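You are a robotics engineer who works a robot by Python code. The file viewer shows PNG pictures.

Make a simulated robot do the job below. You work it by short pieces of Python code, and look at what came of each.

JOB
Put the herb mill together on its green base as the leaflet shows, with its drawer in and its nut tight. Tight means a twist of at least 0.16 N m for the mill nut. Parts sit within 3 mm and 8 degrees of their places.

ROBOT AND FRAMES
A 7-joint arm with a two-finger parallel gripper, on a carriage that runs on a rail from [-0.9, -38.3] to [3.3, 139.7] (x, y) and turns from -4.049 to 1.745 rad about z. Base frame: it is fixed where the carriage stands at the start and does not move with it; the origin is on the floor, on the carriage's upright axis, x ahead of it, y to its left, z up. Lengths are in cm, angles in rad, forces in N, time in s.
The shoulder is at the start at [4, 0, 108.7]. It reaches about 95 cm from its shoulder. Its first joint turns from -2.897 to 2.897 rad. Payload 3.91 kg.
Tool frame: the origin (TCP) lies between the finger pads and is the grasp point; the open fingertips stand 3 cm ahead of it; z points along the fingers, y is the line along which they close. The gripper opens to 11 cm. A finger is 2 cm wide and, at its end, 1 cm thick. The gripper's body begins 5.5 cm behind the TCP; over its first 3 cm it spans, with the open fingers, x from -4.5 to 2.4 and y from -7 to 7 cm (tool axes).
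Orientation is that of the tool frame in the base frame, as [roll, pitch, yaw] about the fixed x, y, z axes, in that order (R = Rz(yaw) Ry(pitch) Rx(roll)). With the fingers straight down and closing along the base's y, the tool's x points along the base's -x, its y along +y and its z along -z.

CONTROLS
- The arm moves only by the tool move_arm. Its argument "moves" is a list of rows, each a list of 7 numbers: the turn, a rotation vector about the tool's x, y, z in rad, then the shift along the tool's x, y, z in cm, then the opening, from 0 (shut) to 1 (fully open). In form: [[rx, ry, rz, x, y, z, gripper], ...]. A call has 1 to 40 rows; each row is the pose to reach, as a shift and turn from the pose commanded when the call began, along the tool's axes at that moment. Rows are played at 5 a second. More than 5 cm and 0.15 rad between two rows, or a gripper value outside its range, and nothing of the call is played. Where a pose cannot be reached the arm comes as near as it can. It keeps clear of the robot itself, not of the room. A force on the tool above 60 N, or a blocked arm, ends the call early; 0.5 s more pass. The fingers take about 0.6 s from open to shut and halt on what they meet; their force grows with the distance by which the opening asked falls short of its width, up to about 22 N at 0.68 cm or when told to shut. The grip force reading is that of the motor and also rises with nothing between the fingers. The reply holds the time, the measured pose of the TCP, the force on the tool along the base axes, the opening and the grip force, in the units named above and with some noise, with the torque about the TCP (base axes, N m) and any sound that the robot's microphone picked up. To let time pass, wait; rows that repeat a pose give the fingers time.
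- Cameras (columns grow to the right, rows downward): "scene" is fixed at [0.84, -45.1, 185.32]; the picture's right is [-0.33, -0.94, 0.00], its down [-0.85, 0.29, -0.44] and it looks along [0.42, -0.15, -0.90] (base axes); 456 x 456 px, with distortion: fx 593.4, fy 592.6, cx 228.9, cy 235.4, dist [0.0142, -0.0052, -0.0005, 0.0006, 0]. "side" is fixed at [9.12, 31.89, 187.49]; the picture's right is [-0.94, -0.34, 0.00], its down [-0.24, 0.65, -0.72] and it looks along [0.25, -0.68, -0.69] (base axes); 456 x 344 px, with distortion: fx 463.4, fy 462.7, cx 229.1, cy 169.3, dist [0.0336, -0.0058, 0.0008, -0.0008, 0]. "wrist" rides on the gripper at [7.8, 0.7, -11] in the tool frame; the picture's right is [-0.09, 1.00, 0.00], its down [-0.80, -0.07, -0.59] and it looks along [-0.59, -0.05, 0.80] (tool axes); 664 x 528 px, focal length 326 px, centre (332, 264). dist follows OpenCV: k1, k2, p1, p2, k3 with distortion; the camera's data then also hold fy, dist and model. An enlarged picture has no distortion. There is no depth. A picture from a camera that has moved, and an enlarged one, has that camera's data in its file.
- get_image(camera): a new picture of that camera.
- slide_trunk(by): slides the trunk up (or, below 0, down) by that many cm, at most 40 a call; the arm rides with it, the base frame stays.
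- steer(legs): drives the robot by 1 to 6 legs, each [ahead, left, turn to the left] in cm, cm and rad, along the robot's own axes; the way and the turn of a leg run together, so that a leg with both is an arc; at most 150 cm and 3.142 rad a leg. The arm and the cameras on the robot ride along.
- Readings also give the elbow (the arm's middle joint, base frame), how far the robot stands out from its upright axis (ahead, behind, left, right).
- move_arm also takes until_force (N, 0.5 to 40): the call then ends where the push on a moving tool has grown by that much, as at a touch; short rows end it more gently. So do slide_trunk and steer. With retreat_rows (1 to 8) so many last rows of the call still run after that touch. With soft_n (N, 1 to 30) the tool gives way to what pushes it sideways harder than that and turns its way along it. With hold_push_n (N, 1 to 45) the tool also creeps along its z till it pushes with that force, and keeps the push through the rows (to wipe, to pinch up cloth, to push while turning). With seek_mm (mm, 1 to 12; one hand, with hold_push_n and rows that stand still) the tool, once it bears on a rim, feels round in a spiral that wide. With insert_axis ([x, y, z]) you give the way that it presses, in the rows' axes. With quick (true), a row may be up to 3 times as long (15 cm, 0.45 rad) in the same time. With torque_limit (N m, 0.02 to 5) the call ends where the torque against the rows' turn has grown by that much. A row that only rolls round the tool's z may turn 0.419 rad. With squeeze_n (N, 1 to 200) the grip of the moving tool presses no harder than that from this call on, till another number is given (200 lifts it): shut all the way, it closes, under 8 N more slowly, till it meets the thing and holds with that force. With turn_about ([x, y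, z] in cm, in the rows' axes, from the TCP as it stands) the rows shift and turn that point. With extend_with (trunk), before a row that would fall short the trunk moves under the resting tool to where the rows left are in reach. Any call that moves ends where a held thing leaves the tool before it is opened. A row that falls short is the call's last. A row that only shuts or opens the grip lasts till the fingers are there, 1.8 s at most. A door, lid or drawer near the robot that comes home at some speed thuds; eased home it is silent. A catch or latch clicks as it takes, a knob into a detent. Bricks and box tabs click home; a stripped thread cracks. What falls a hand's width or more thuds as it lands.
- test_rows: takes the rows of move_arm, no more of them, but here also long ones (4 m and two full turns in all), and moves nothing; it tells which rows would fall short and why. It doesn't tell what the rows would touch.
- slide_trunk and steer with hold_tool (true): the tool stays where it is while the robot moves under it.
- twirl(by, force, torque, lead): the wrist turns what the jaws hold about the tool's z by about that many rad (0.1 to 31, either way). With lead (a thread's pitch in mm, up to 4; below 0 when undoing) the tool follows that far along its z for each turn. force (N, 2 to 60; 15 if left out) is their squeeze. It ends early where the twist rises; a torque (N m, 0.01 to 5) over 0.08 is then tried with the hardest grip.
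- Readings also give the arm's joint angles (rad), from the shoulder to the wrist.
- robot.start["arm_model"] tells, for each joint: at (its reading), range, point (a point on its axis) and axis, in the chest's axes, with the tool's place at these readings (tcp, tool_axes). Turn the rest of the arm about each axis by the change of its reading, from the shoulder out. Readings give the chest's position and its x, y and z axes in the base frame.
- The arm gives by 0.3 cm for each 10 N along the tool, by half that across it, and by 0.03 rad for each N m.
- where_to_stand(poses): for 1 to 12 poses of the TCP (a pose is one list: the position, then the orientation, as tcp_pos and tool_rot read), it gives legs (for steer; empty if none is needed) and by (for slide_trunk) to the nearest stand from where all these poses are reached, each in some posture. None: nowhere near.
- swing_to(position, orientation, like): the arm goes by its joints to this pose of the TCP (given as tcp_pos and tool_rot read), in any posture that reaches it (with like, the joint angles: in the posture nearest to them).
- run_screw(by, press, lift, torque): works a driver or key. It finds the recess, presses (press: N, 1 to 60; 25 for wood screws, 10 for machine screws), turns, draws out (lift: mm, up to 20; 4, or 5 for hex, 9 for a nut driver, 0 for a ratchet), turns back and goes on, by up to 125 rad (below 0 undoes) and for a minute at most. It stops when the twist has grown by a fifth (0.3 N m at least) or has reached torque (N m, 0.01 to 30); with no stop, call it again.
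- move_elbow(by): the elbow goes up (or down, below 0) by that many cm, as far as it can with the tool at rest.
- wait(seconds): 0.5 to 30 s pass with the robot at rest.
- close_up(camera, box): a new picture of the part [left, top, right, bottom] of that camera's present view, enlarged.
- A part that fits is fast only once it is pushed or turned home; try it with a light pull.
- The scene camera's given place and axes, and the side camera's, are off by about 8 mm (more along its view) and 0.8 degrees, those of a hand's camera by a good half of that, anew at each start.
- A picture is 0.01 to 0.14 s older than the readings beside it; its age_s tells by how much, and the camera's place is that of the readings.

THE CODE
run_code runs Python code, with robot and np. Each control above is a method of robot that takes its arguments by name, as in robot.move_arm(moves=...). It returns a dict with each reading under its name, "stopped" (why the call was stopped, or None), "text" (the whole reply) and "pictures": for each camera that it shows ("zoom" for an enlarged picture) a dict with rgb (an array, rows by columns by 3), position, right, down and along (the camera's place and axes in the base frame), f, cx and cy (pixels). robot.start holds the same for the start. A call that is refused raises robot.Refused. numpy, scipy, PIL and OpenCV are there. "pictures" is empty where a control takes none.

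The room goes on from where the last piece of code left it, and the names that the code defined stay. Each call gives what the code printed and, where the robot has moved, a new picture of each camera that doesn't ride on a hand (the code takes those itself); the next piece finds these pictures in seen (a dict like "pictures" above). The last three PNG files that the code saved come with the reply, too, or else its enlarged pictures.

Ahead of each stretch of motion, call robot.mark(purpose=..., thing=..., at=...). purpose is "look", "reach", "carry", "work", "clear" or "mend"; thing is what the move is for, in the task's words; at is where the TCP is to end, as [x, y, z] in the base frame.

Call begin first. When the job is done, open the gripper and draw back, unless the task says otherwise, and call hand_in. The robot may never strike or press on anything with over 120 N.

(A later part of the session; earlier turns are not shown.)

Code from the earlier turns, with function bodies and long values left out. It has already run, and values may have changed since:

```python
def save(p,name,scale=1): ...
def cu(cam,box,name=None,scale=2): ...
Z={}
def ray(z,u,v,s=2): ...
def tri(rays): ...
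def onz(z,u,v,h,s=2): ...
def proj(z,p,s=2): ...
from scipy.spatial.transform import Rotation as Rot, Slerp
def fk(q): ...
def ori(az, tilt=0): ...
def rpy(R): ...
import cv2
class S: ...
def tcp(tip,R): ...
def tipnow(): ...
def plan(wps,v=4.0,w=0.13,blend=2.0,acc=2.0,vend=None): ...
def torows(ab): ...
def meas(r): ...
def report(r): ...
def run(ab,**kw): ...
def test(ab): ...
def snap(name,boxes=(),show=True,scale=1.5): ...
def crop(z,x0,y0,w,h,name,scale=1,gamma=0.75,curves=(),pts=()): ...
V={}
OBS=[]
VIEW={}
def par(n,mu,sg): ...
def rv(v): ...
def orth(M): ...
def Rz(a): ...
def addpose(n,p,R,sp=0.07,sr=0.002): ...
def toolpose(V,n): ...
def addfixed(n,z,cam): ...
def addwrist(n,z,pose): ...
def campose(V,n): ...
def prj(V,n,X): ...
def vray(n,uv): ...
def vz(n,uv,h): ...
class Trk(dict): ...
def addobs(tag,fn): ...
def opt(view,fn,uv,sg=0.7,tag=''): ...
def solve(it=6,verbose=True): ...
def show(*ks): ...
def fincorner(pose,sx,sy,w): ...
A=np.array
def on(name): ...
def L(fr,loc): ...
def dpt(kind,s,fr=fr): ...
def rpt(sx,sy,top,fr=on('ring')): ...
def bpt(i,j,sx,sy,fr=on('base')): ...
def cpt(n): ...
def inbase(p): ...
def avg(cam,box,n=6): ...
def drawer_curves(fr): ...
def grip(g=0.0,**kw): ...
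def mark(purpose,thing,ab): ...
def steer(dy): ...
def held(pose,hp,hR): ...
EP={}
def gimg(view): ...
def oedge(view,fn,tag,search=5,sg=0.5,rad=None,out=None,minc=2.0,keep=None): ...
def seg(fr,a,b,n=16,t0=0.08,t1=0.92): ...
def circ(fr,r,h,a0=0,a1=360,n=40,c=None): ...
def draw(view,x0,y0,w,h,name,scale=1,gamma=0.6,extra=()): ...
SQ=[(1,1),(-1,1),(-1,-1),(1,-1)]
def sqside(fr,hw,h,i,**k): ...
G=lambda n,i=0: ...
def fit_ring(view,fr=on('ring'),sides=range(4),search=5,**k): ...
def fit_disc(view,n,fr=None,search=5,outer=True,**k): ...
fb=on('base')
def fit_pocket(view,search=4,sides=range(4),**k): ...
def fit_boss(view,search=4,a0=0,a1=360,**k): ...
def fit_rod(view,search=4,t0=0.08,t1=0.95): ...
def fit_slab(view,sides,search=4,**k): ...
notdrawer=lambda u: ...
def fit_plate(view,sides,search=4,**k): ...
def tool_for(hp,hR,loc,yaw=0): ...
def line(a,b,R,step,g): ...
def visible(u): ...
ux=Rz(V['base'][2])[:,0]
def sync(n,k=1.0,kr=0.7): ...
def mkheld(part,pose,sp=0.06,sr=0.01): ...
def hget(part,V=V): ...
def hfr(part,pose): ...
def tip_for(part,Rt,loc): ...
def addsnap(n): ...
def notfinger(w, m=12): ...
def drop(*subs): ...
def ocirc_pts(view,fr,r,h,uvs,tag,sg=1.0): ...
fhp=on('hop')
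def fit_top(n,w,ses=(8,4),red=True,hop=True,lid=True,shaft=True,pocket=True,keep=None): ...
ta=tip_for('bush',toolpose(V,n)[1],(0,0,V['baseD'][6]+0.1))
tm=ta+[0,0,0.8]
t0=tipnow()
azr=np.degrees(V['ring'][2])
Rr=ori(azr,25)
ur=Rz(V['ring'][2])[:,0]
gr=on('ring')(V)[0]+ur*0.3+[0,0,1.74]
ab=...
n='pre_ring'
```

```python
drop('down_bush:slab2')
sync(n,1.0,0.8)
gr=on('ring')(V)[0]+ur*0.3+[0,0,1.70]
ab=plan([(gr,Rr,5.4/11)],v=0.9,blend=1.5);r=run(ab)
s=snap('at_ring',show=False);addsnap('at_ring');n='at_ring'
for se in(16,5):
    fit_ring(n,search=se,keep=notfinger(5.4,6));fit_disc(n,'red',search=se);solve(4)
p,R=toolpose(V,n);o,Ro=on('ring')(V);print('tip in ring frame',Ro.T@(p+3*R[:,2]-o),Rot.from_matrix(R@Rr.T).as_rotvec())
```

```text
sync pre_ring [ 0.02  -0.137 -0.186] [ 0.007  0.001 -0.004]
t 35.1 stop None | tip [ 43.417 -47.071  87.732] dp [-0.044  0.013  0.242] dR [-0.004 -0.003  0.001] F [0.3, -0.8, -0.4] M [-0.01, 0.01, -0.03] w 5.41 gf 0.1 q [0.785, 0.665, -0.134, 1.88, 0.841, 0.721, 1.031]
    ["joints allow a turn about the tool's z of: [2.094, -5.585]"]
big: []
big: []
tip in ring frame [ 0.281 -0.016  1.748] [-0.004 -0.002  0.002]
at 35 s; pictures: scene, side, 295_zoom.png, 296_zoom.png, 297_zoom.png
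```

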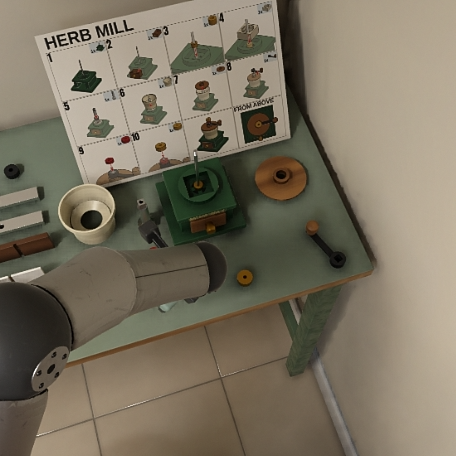

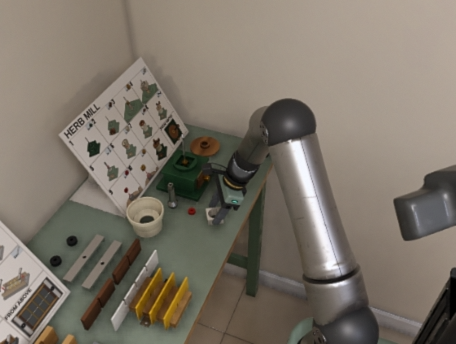

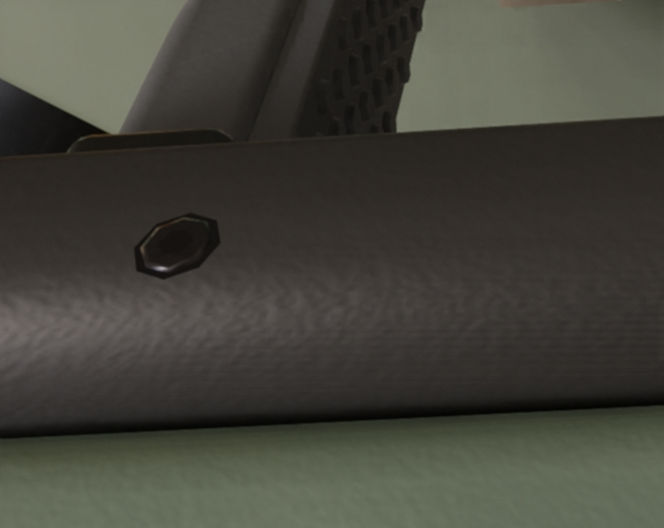

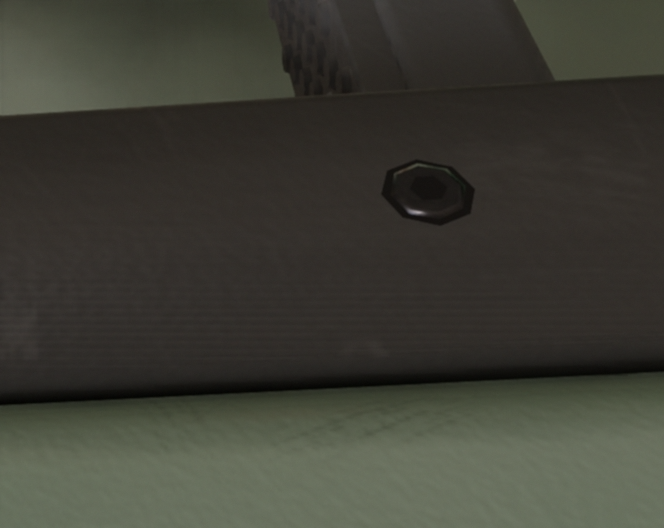

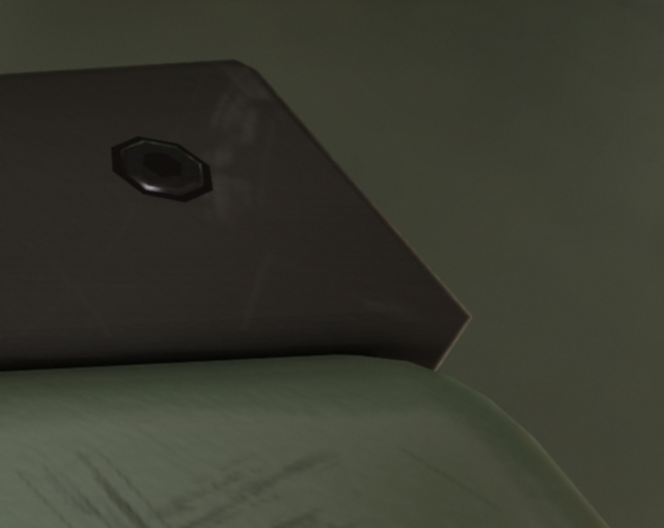

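```python
r=grip()
assert 4.0<r['grip_width']<4.6
mkheld('ring','at_ring');sync('at_ring',0.5,0.5)
def goal(part,loc,yaw=0): return tool_for(*hget(part),loc,yaw)
tg,Rg=goal('ring',(0,0,19.6));t0=tipnow()
mid=lambda Ra,Rb,f:Slerp([0,1],Rot.from_matrix([Ra,Rb]))(f).as_matrix()
ab=plan([(t0+[0,0,4],S.R,0),([51.0,-53.5,tg[2]+1.2],mid(S.R,Rg,0.75),0),(tg+[0,0,1.0],Rg,0),(tg,Rg,0)],v=3.4,blend=2.2)
test(ab)
mark('carry','ring burr',tcp(goal('ring',(0,0,7.4))[0],Rg));r=run(ab)
s=snap('over_ring',show=False);addsnap('over_ring');n='over_ring'
def outside(view,X,m=10):
    hull=cv2.convexHull(prj(V,view,X).astype(np.float32));return lambda u:A([cv2.pointPolygonTest(hull,(float(a),float(b)),True)<-m for a,b in u])
def ringhull(n): return L(hfr('ring',n),lambda V:[(a*2.21,b*2.21,h) for a,b in SQ for h in(0,2.18)])(V)
fit_ring(n,hfr('ring',n),search=8,keep=notfinger(4.4,8))
fit_top(n,4.4,ses=(14,8,4),pocket=False,keep=outside(n,ringhull(n)))
show('pose_'+n,'h_ring');print('ring',inbase(hfr('ring',n)(V)[0]),Rot.from_matrix(fb(V)[1].T@hfr('ring',n)(V)[1]).as_rotvec())
draw(n,780,480,1100,700,'a.png',0.9)
```

```text
t 36.1 stop None | tip [ 43.417 -47.071  87.732] dp [-0.044  0.013  0.242] dR [-0.004 -0.003  0.001] F [-0.5, 0.7, 0.1] M [-0.01, 0.02, 0.02] w 4.31 gf 21.7 q [0.785, 0.665, -0.134, 1.88, 0.841, 0.721, 1.03]
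    ['mean force: [-0.26, -0.06, -0.11]', "joints allow a turn about the tool's z of: [2.094, -5.585]"]
sync at_ring [-0.005 -0.024  0.06 ] [-0.004 -0.002  0.002]
12 every row is in reach
t 39.0 stop None | tip [ 57.136 -58.01  107.271] dp [0.006 0.197 0.122] dR [-0.005  0.     0.002] F [-0.5, 0.1, -0.9] M [-0.01, -0.01, -0.01] w 4.31 gf 21.4 q [0.565, 0.707, -0.398, 1.206, 0.665, 1.04, 2.042]
    ["joints allow a turn about the tool's z of: [1.047, -5.934]"]
big: [('over_bush:shaftsq3', 0.88), ('over_ring:slab3', 1.01)]
big: [('over_bush:shaftsq3', 0.85)]
big: [('over_bush:shaftsq3', 0.85)]
pose_over_ring [-0.085 -0.005 -0.012  0.     0.001 -0.002] +- [0.036 0.031 0.036 0.001 0.001 0.001]
h_ring [ 0.015 -0.015 -0.002  0.    -0.003  0.   ] +- [0.022 0.016 0.027 0.008 0.006 0.002]
ring [-0.035  0.157 19.686] [-0.004 -0.001  0.001]
at 39 s; pictures: scene, side, a.png
```

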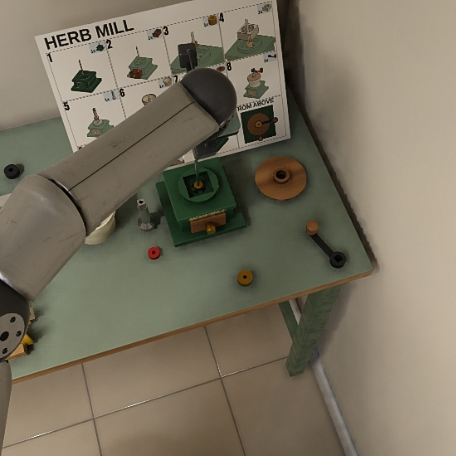

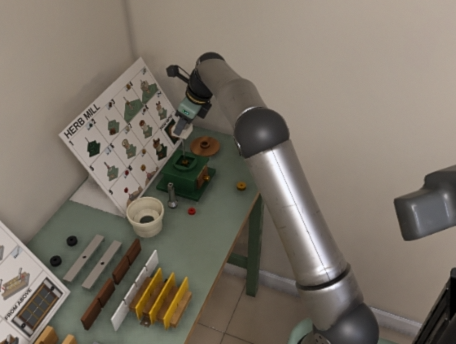

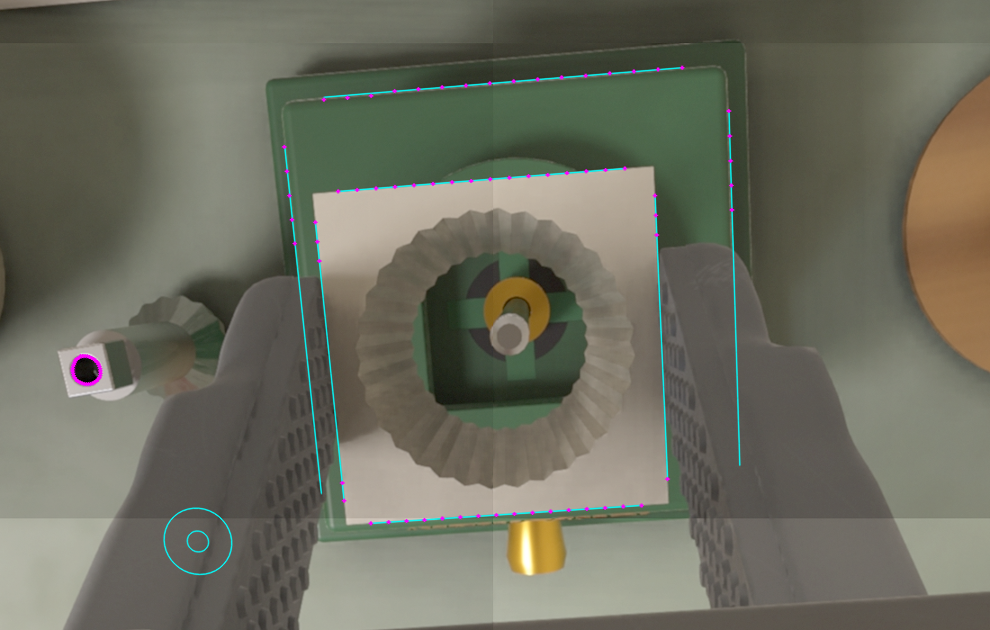

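```python
sync(n,0.9,0.6)
tg,Rg=goal('ring',(0,0,9.0))
ab=plan([(tg,Rg,0)],v=2.0,blend=2.2);r=run(ab)
s=snap('low_ring',show=False);addsnap('low_ring');n='low_ring'
par('rodF',0.19,0.03)
def fit_rodtop(n,se=10): return oedge(n,circ(fb,G('rodF'),G('baseD',7)),'rodflat',se,sg=1.0,minc=1.0)
fit_ring(n,hfr('ring',n),search=6,keep=notfinger(4.4,8))
fit_top(n,4.4,ses=(14,8,4),red=False,hop=False,keep=outside(n,ringhull(n)))
fit_rodtop(n,12);solve(3);fit_rodtop(n,5);solve(3)
def rel(part,n): print(part,inbase(hfr(part,n)(V)[0]),Rot.from_matrix(fb(V)[1].T@hfr(part,n)(V)[1]).as_rotvec())
show('pose_'+n,'h_ring');rel('ring',n)
draw(n,780,380,1100,800,'a.png',0.9)
```

```text
sync over_ring [-0.032  0.182  0.091] [-0.004  0.001  0.001]
t 41.1 stop None | tip [ 57.266 -58.176  96.671] dp [0.128 0.021 0.113] dR [-0.006 -0.002  0.001] F [0.0, 0.2, -0.9] M [-0.01, 0.02, -0.02] w 4.31 gf 21.9 q [0.593, 0.806, -0.335, 1.323, 0.747, 0.843, 1.911]
    ["joints allow a turn about the tool's z of: [1.222, -5.934]"]
big: [('over_bush:shaftsq3', 0.82)]
big: [('over_bush:shaftsq3', 0.81)]
big: [('over_bush:shaftsq3', 0.81)]
big: [('over_bush:shaftsq3', 0.82)]
big: [('over_bush:shaftsq3', 0.82)]
pose_low_ring [-0.039 -0.004 -0.058  0.001  0.001 -0.   ] +- [0.027 0.025 0.024 0.001 0.001 0.001]
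h_ring [ 0.015 -0.016 -0.002 -0.    -0.002  0.   ] +- [0.021 0.014 0.027 0.006 0.005 0.001]
ring [ 0.075 -0.041  9.031] [-0.005 -0.001  0.002]
at 41 s; pictures: scene, side, a.png
```

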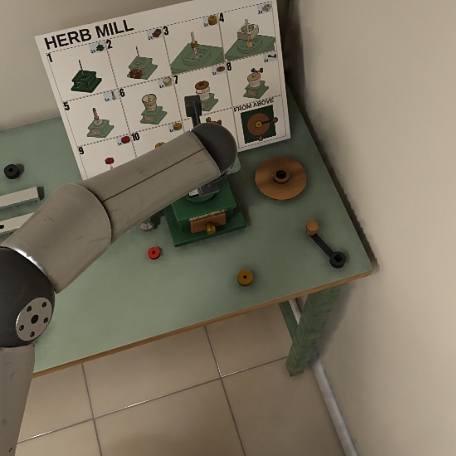

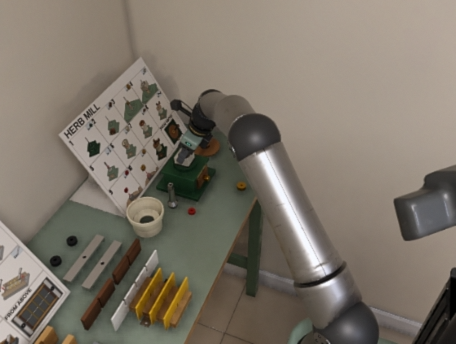

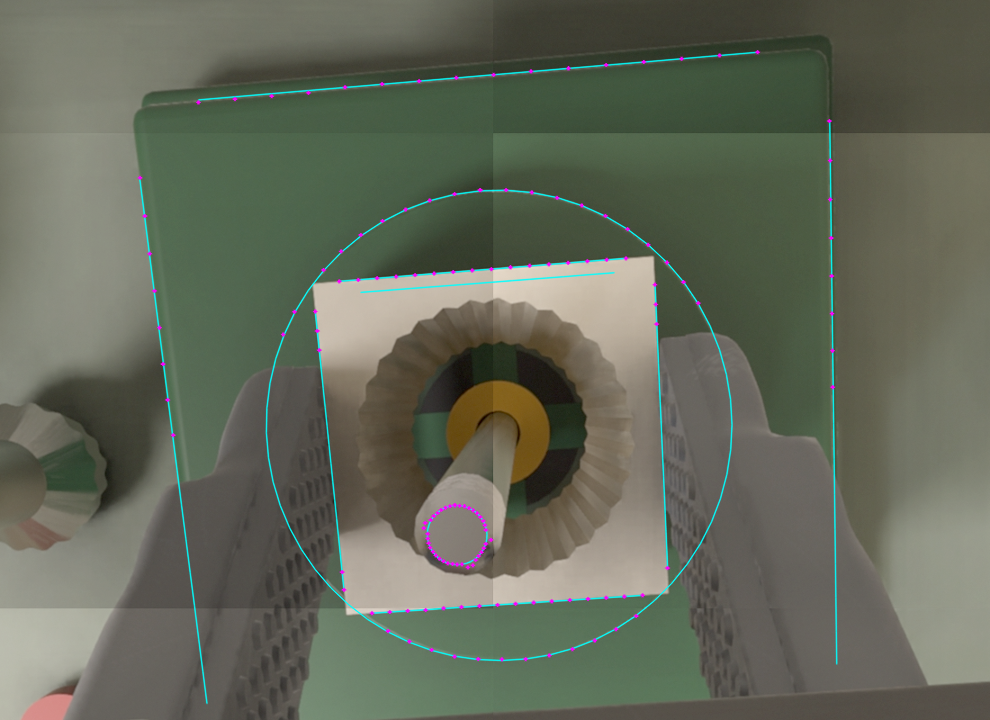

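```python
sync(n,1.0,0.0)
Rv=toolpose(V,n)[1]
ta=tip_for('ring',Rv,(0,0,8.8));tb=tip_for('ring',Rv,(0,0,7.25))
ab=line(tipnow(),ta,S.R,0.3,0)+line(ta,tb,S.R,0.22,0)
r=run(ab,until_force=5)
s=snap('set_ring',show=False);addsnap('set_ring');n='set_ring'
fit_ring(n,hfr('ring',n),search=6,keep=notfinger(4.4,8))
fit_top(n,4.4,ses=(14,6),red=False,hop=False,keep=outside(n,ringhull(n)))
fit_rodtop(n,12);solve(3);rel('ring',n)
draw(n,780,380,1100,800,'a.png',0.9)
Z['tmp']=avg('side',[160,140,220,185],2);crop(Z['tmp'],0,0,456,347,'b.png',2)
```

```text
sync low_ring [ 0.077 -0.034  0.033] [-0.004 -0.002  0.002]
t 43.1 stop None | tip [ 57.144 -58.157  95.029] dp [0.005 0.022 0.222] dR [-0.004 -0.002  0.002] F [-0.7, 0.1, 3.6] M [0.15, 0.02, -0.03] w 4.31 gf 22.1 q [0.6, 0.824, -0.323, 1.337, 0.763, 0.815, 1.888]
    ["joints allow a turn about the tool's z of: [1.222, -5.934]"]
big: [('set_ring:boss0', 1.36), ('set_ring:slab3', 1.43), ('set_ring:shafti', 1.9)]
big: []
big: []
ring [0.064 0.06  7.495] [-0.004 -0.003  0.002]
at 43 s; pictures: scene, side, a.png, b.png
```

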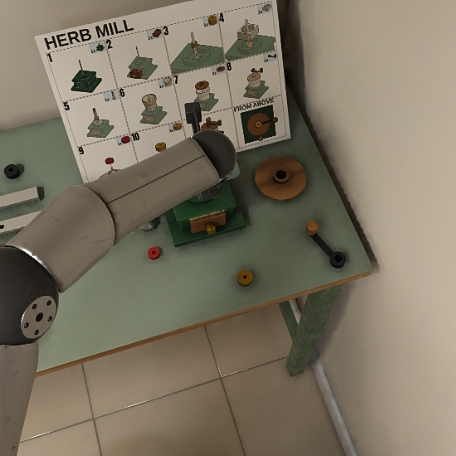

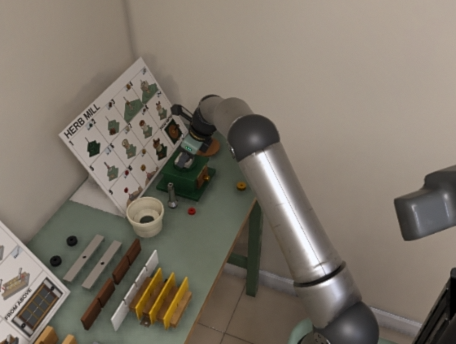

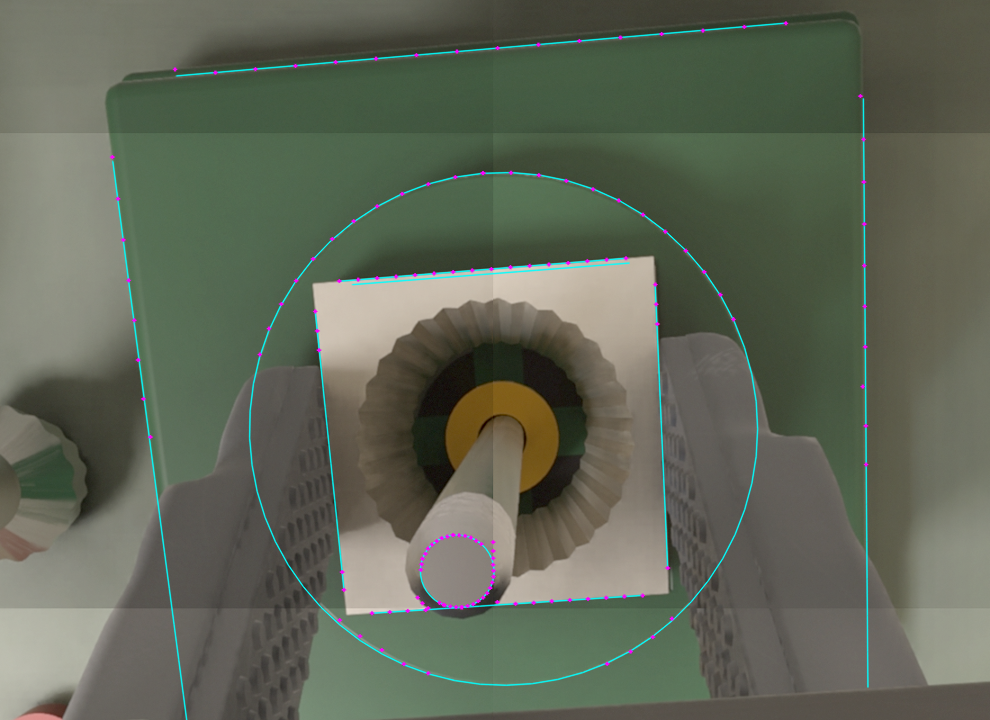

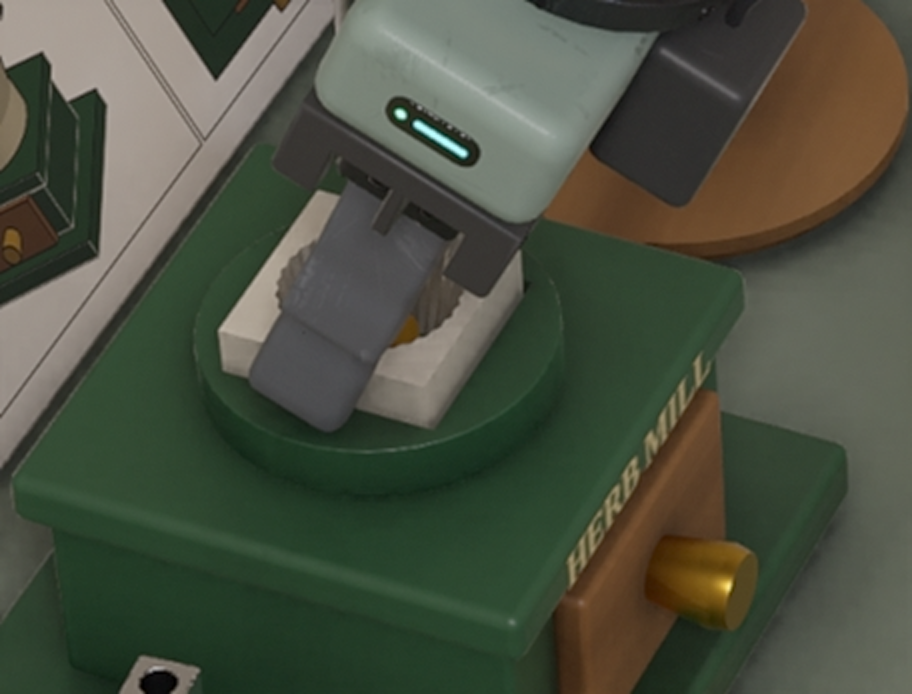

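```python
show('shaft','shaftH','shaftR')
azs=np.degrees(V['shaft'][2]);Rs=ori(azs,25);us=Rz(V['shaft'][2])[:,0]
gs=on('shaft')(V)[0]+us*0.45+[0,0,5.4]
t0=tipnow()
mark('clear','ring burr',tcp(t0-ux*4+[0,0,2.2],S.R))
r=run([(S.p+[0,0,0.1],S.R,5.4/11),(S.p+[0,0,0.25],S.R,5.4/11)])
ab=plan([(t0-ux*0.8+[0,0,2.0],S.R,5.4/11),(t0-ux*4.2+[0,0.3,2.4],S.R,5.0/11),([53.2,-50.5,97.2],Rs,3.6/11),(gs-us*0.8+[0,0,5.3],Rs,3.4/11),(gs-us*0.3+[0,0,2.2],Rs,3.4/11)],v=2.4,blend=1.5)
print(np.array([list(p+3*R[:,2])+[g*11] for p,R,g in ab]))
mark('reach','cone shaft',tcp(gs,Rs));r=run(ab)
s=snap('pre_shaft');addsnap('pre_shaft');n='pre_shaft'
draw(n,1050,560,560,480,'a.png',1.7,extra=[circ(on('shaft'),G('shaftR',1),G('shaftH'))(V),circ(on('shaft'),lambda V:0.9,lambda V:7.4)(V),circ(on('shaft'),lambda V:1.45,lambda V:1.3)(V)])
```

```text
shaft [ 56.481 -47.499   0.071] +- [0.032 0.026 0.012]
shaftH [8.872] +- [0.026]
shaftR [0.575 0.353] +- [0.004 0.002]
t 44.5 stop None | tip [ 57.024 -58.014  95.039] dp [-0.115  0.162 -0.018] dR [-0.002 -0.002  0.001] F [1.0, 0.0, 1.0] M [0.03, -0.01, 0.02] w 5.37 gf 0.0 q [0.599, 0.82, -0.321, 1.344, 0.763, 0.813, 1.888]
    ["joints allow a turn about the tool's z of: [1.222, -5.934]"]
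[[ 56.808 -58.162  95.722   5.397]
 [ 55.335 -58.034  96.838   5.278]
 [ 53.464 -57.433  97.145   4.985]
 [ 53.018 -55.511  97.204   4.566]
 [ 53.106 -53.069  97.202   4.095]
 [ 53.434 -50.792  97.14    3.689]
 [ 54.708 -48.969  96.839   3.497]
 [ 56.011 -47.738  95.95    3.415]
 [ 56.515 -47.497  94.12    3.4  ]
 [ 56.631 -47.489  93.399   3.4  ]]
t 47.0 stop None | tip [ 56.496 -47.334  93.256] dp [-0.146  0.168 -0.148] dR [-0.003 -0.004 -0.004] F [-0.1, 0.5, 0.4] M [-0.02, -0.04, 0.02] w 3.39 gf 0.1 q [0.494, 0.675, -0.253, 1.662, 0.808, 0.635, 1.784]
    ["joints allow a turn about the tool's z of: [1.396, -6.109]"]
at 47 s; pictures: scene, side, w_pre_shaft.png, a.png
```

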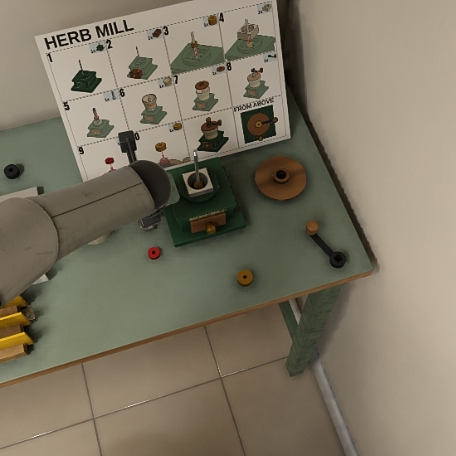

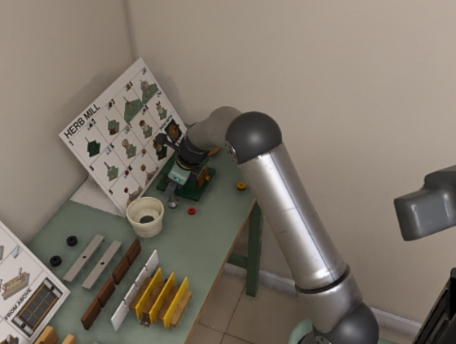

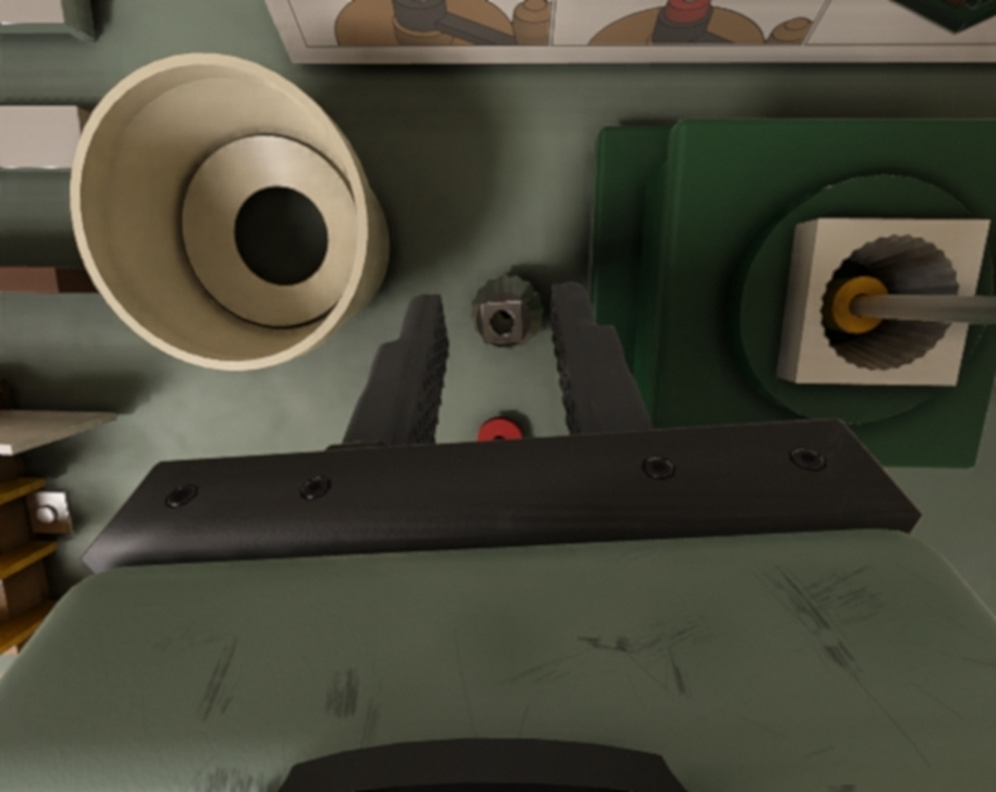

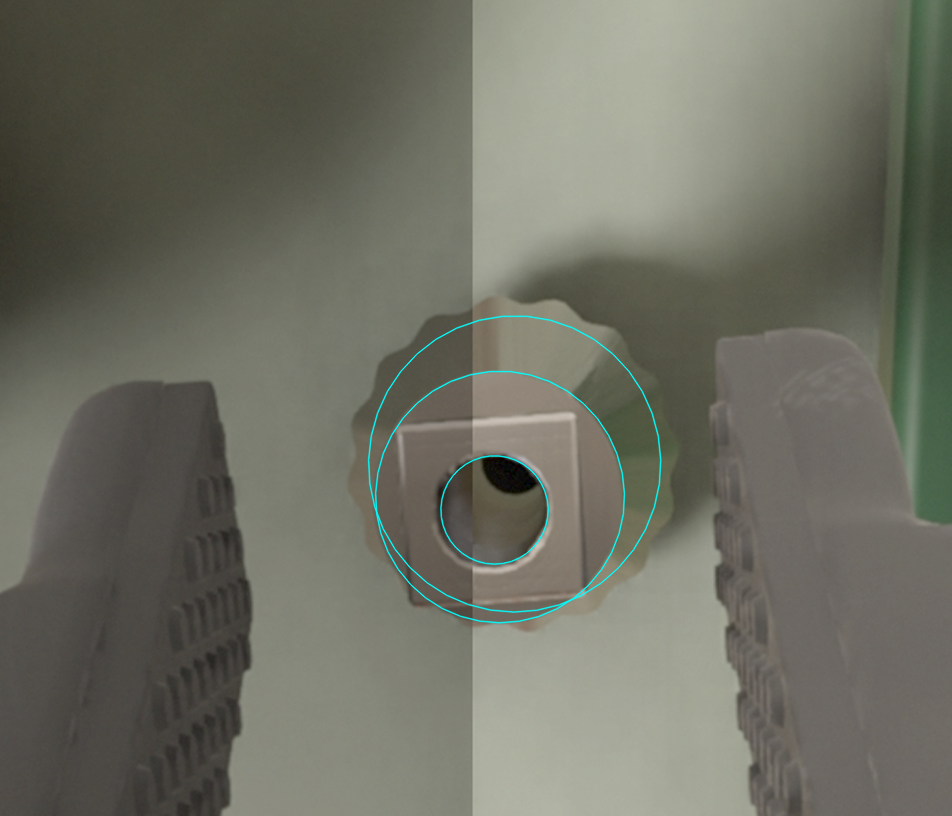

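```python
drop('shaftsq')
fs=on('shaft')
for uv,a in [((397,428),(1,1)),((576,410),(1,-1)),((587,596),(-1,-1)),((411,609),(-1,1))]:
    opt(n,L(fs,lambda V,a=a:(a[0]*V['shaftR'][0],a[1]*V['shaftR'][0],V['shaftH'][0])),A(uv)/1.7+(1050,560),1.0,'sqc')
def fit_left(n,w,ses=(10,5)):
    kf=notfinger(w)
    for se in ses:
        oedge(n,circ(fhp,G('hopR'),G('hopH'),0,180),'hoprim',se,keep=kf);oedge(n,circ(fhp,G('hopR',1),G('hopH'),-160,-20),'hopin',5,keep=kf)
        fit_boss(n,se,-60,60,keep=kf,sg=1);fit_slab(n,[1,3],se,keep=kf);fit_rod(n,se,0.25,0.5);fit_disc(n,'red',search=se,keep=kf);solve(4)
fit_left(n,3.4);show('pose_'+n,'shaft','shaftR','shaftH','hop','hopR','hopH')
sync(n,1.0,0.7)
azs=np.degrees(V['shaft'][2]);Rs=ori(azs,27.5);us=Rz(V['shaft'][2])[:,0]
gs=on('shaft')(V)[0]+us*0.5+[0,0,5.35]
ab=plan([(gs,Rs,2.8/11)],v=0.9,blend=1.5);r=run(ab)
s=snap('at_shaft',show=False);addsnap('at_shaft');n='at_shaft'
fit_left(n,2.8)
for i in range(4): oedge(n,sqside(fs,G('shaftR'),G('shaftH'),i,t0=.15,t1=.85),'shaftsq%d'%i,4,sg=1.5)
solve(3)
p,R=toolpose(V,n);o,Ro=fs(V);print('tip in shaft frame',Ro.T@(p+3*R[:,2]-o),Rot.from_matrix(R@Rs.T).as_rotvec())
draw(n,1050,560,560,480,'a.png',1.7,extra=[circ(on('shaft'),G('shaftR',1),G('shaftH'))(V),circ(on('shaft'),lambda V:0.9,lambda V:7.4)(V),circ(on('shaft'),lambda V:.35,lambda V:0)(V)])
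```

```text
big: [('over_bush:redi', 0.85)]
big: [('over_bush:redi', 0.85)]
pose_pre_shaft [ 0.009 -0.015  0.003 -0.001 -0.    -0.001] +- [0.025 0.024 0.022 0.001 0.001 0.001]
shaft [ 56.481 -47.504   0.068] +- [0.031 0.025 0.007]
shaftR [0.593 0.352] +- [0.004 0.002]
shaftH [8.868] +- [0.028]
hop [ 59.786 -38.007  -0.023] +- [0.037 0.035 0.039]
hopR [5.003 4.694 4.017] +- [0.01  0.009 0.018]
hopH [6.794] +- [0.027]
sync pre_shaft [-0.054  0.151 -0.115] [-0.003 -0.003 -0.006]
t 48.3 stop None | tip [ 57.013 -47.619  91.265] dp [ 0.042 -0.166  0.118] dR [0.003 0.003 0.007] F [-0.6, 0.5, -0.4] M [-0.02, -0.02, -0.01] w 2.77 gf 0.1 q [0.55, 0.709, -0.192, 1.67, 0.881, 0.588, 1.689]
    ["joints allow a turn about the tool's z of: [1.396, -6.109]"]
big: [('over_bush:redi', 0.85), ('at_shaft:hoprim', 1.99), ('at_shaft:hopin', 1.37)]
big: [('over_bush:redi', 0.85)]
big: [('over_bush:redi', 0.85)]
tip in shaft frame [ 0.502 -0.04   5.539] [0.003 0.004 0.005]
at 48 s; pictures: scene, side, a.png
```

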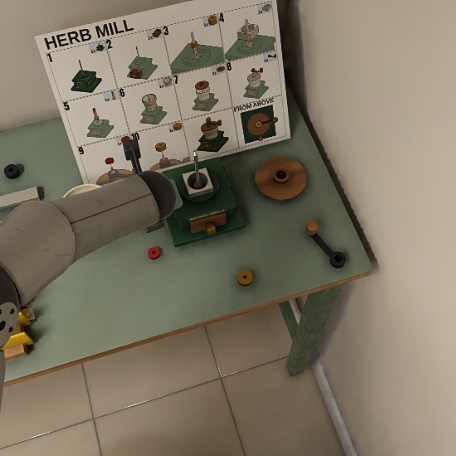

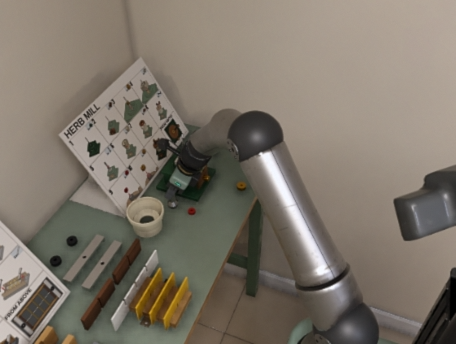

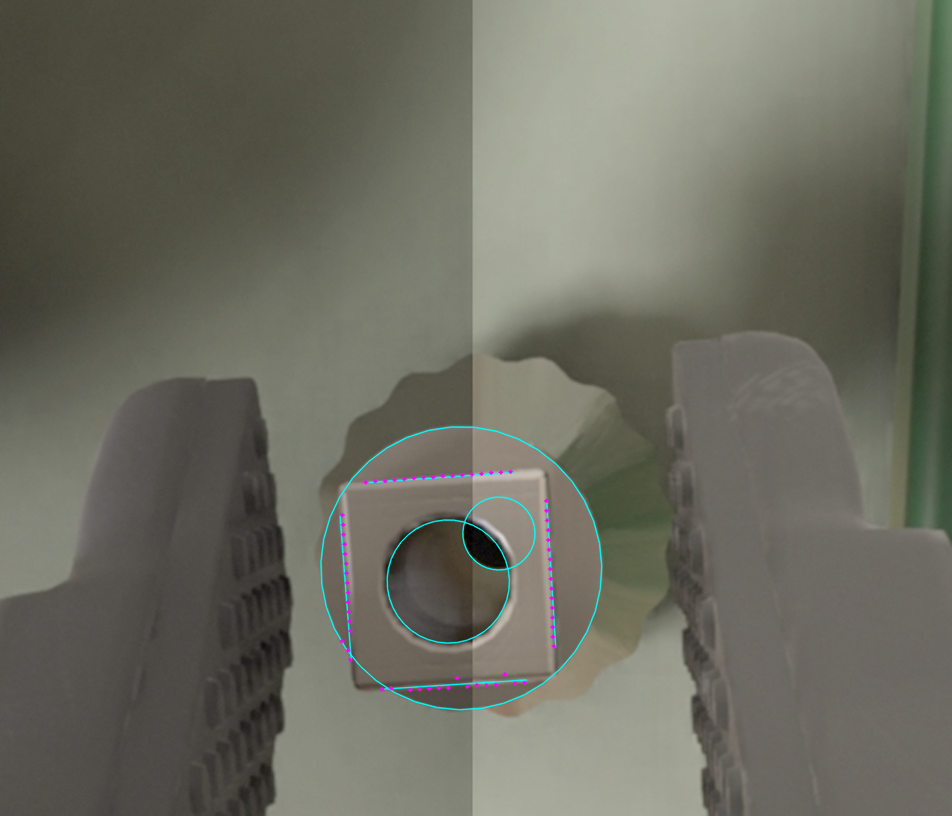

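```python
r=grip()
assert 1.5<r['grip_width']<1.95
mkheld('shaft','at_shaft');sync('at_shaft',0.5,0.5)
tg,Rg=goal('shaft',(0,0,19.7));t0=tipnow()
ab=plan([(t0+[0,0,9],S.R,0),([tg[0],-52.0,tg[2]+1.5],mid(S.R,Rg,0.7),0),(tg+[0,0,1.6],Rg,0),(tg,Rg,0)],v=3.2,blend=2.0)
test(ab);print(np.array([inbase(p+R@hget('shaft')[0]) for p,R,g in ab]))
```

```text
t 48.8 stop None | tip [ 57.023 -47.619  91.275] dp [ 0.052 -0.166  0.128] dR [0.003 0.003 0.007] F [-0.5, 0.4, 0.7] M [0.0, 0.0, 0.03] w 1.75 gf 21.8 q [0.55, 0.709, -0.192, 1.67, 0.881, 0.588, 1.689]
    ['mean force: [0.3, 0.33, 0.19]', "joints allow a turn about the tool's z of: [1.396, -6.109]"]
sync at_shaft [ 0.003 -0.051  0.185] [0.003 0.004 0.005]
12 every row is in reach
[[-0.631 10.672  0.598]
 [-0.631 10.672  2.764]
 [-0.631 10.671  5.762]
 [-0.604 10.421  8.727]
 [-0.522  9.669 11.667]
 [-0.412  8.645 14.497]
 [-0.301  7.619 17.326]
 [-0.193  6.332 19.88 ]
 [-0.104  4.169 21.121]
 [-0.037  1.537 20.983]
 [-0.003  0.144 20.237]
 [ 0.     0.    19.7  ]]
at 49 s; pictures: scene, side
```

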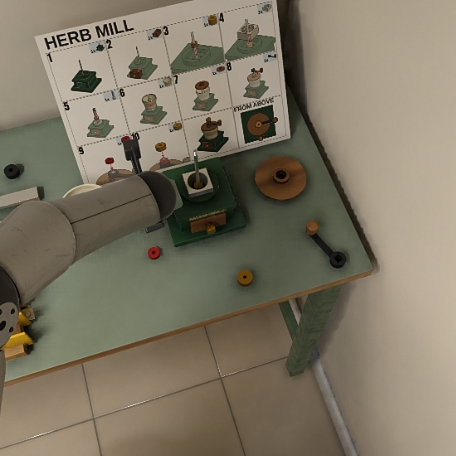

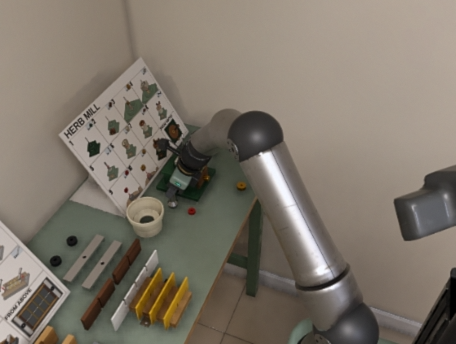

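```python
mark('carry','cone shaft',tcp(goal('shaft',(0,0,8.4))[0],Rg));r=run(ab)
s=snap('over_shaft',show=False);addsnap('over_shaft');n='over_shaft'
def fit_hshaft(n):
    fr=hfr('shaft',n)
    for i in range(4): oedge(n,sqside(fr,G('shaftR'),G('shaftH'),i,t0=.15,t1=.85),'shaftsq%d'%i,5,sg=1.5)
def shafthull(n): return circ(hfr('shaft',n),lambda V:1.7,lambda V:1.3)(V)
fit_hshaft(n)
ko=outside(n,shafthull(n))
for se in(14,8,4):
    kf=notfinger(1.75)
    fit_boss(n,min(se,8),keep=kf,sg=1);fit_plate(n,[(0,1),(2,1),(3,1)],4,keep=kf)
    fit_top(n,1.75,ses=(se,),shaft=False,pocket=False,keep=ko)
fit_hshaft(n);solve(3)
show('pose_'+n,'h_shaft');rel('shaft',n)
fr=hfr('shaft',n)
ex=[circ(fr,G('shaftR',1),G('shaftH'))(V),circ(fr,lambda V:0.9,lambda V:7.4)(V),circ(fr,lambda V:.35,lambda V:0)(V),circ(fr,lambda V:1.65,lambda V:1.3)(V)]
draw(n,1050,560,560,480,'a.png',1.7,extra=ex)
Z['d_os']=avg('side',[155,105,215,150],3);addfixed('d_os',Z['d_os'],'side');draw('d_os',0,0,456,347,'b.png',2,extra=[ex[3],circ(fb,G('rodR'),lambda V:17.7)(V)])
Z['s_os']=avg('scene',[160,115,236,191],3);addfixed('s_os',Z['s_os'],'scene');draw('s_os',0,0,456,456,'c.png',2,extra=[ex[3],circ(fb,G('rodR'),lambda V:17.7)(V)])
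```

```text
t 51.7 stop None | tip [ 57.315 -58.243 111.039] dp [-0.055 -0.012 -0.002] dR [-0.002 -0.004  0.005] F [-0.7, -0.1, -1.8] M [-0.01, -0.02, 0.0] w 1.75 gf 22.1 q [0.588, 0.684, -0.394, 1.148, 0.684, 1.101, 2.051]
    ["joints allow a turn about the tool's z of: [1.047, -5.76]"]
big: [('d_g1:fin', [-0.7, -2.5]), ('over_bush:redi', 0.85)]
big: [('d_g1:fin', [-0.7, -2.5]), ('over_bush:redi', 0.85)]
big: [('d_g1:fin', [-0.7, -2.5]), ('over_bush:redi', 0.85)]
big: [('over_bush:redi', 0.85)]
pose_over_shaft [ 0.015 -0.034 -0.045  0.001  0.001 -0.003] +- [0.036 0.029 0.034 0.001 0.001 0.001]
h_shaft [ 0.026 -0.035  0.005  0.002  0.002 -0.004] +- [0.072 0.071 0.029 0.008 0.008 0.015]
shaft [ 0.069 -0.1   19.651] [ 0.002 -0.001 -0.001]
at 52 s; pictures: scene, side, a.png, b.png, c.png
```

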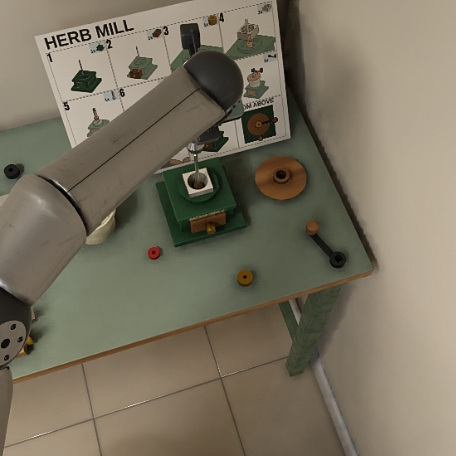

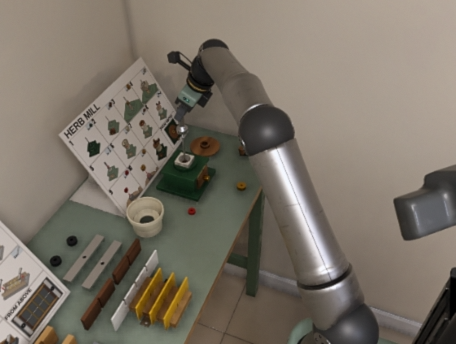

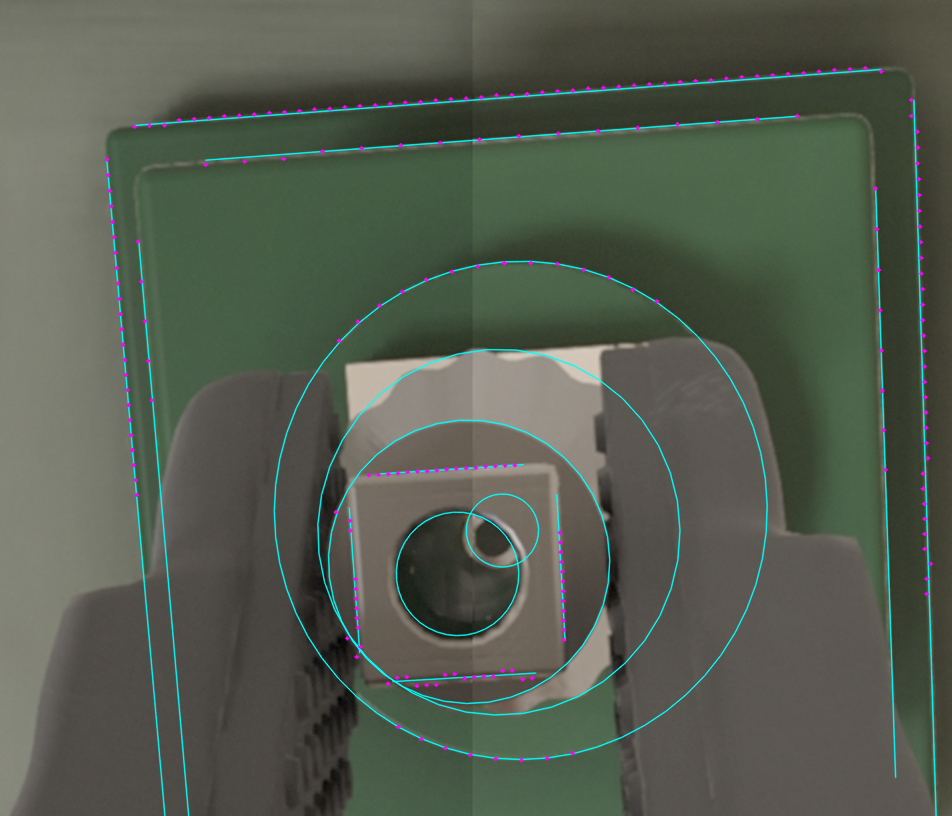

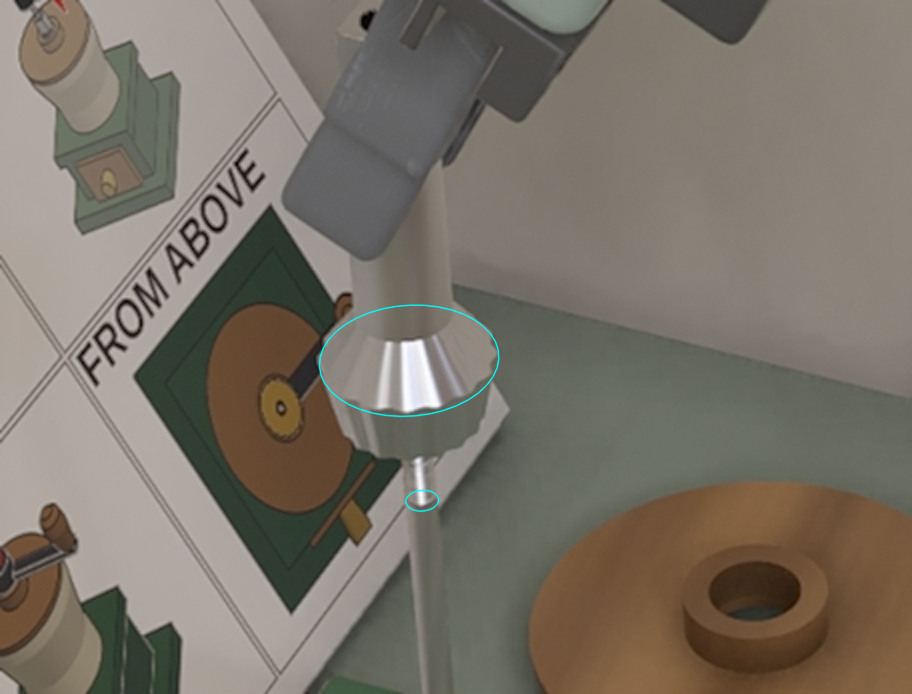

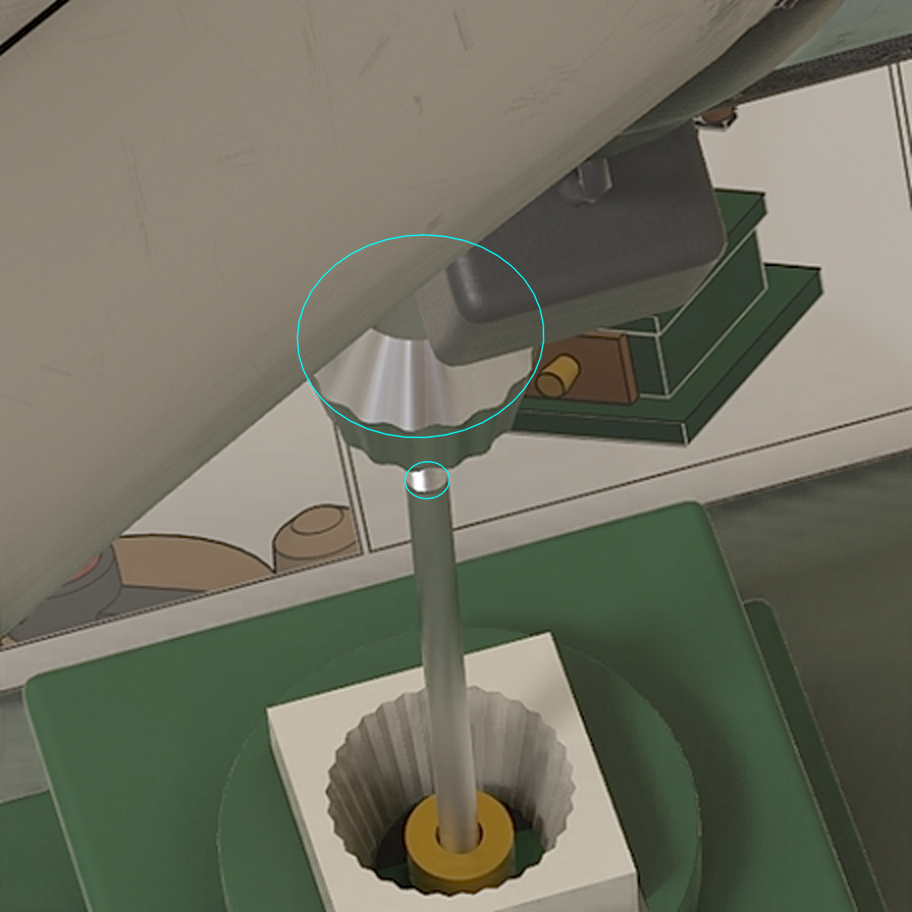

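```python
def wzoom(name,pose,cx,cy,k=4):
    z=avg('wrist',[int(cx/4-55),int(cy/4-44),int(cx/4+55),int(cy/4+44)],k);addwrist(name,z,pose);return z
z=wzoom('os_z',n,1330,890)
c=prj(V,'os_z',fr(V)[0])
draw('os_z',c[0]-90,c[1]-70,160,160,'a.png',5)
draw('os_z',c[0]-90,c[1]-70,160,160,'b.png',5,extra=[ex[2],circ(fb,G('rodF'),G('baseD',7))(V)])
```

```text
at 52 s; pictures: a.png, b.png
```

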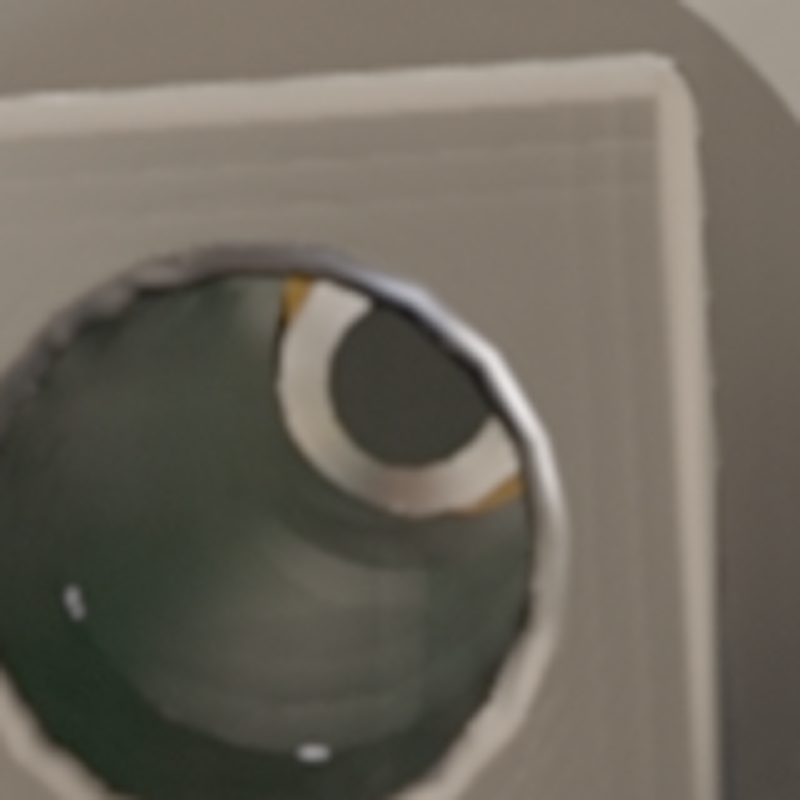

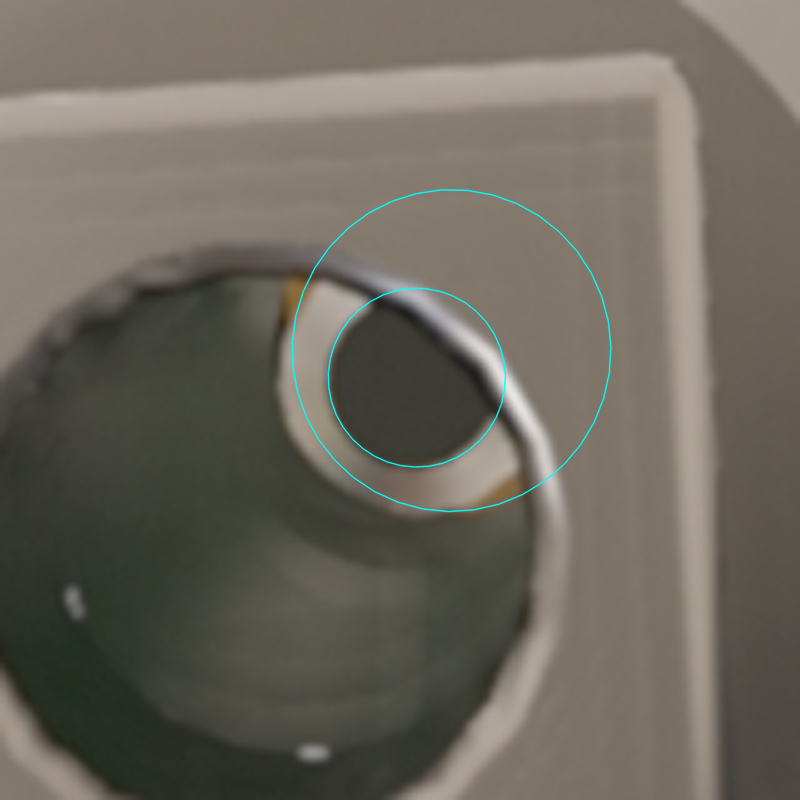

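```python
V['h_shaft'][1]+=0.02
sync(n,1.0,0.0);Rv=toolpose(V,n)[1]
ta=tip_for('shaft',Rv,(0,0,19.4));tb=tip_for('shaft',Rv,(0,0,18.3));tc_=tip_for('shaft',Rv,(-0.03,0.02,9.2));td=tip_for('shaft',Rv,(-0.03,0.02,8.2))
ab=line(tipnow(),ta,S.R,0.3,0)+line(ta,tb,S.R,0.28,0)+line(tb,tc_,S.R,0.5,0)+line(tc_,td,S.R,0.25,0)
r=run(ab,until_force=6)
s=snap('set_shaft');addsnap('set_shaft');n='set_shaft';rel('shaft',n)
Z['tmp']=avg('side',[155,125,225,178],2);crop(Z['tmp'],0,0,456,347,'b.png',2)
```

```text
sync over_shaft [ 0.028 -0.06  -0.057] [-0.    -0.003  0.003]
t 57.7 stop None | tip [ 57.265 -58.12   99.679] dp [-0.037  0.075  0.146] dR [-0.004 -0.004  0.004] F [0.3, 0.3, 2.0] M [0.01, 0.04, 0.03] w 1.75 gf 21.4 q [0.606, 0.763, -0.332, 1.323, 0.77, 0.874, 1.895]
    ["joints allow a turn about the tool's z of: [1.222, -5.934]"]
shaft [0.019 0.07  8.351] [ 0.    -0.002  0.   ]
at 58 s; pictures: scene, side, w_set_shaft.png, b.png
```

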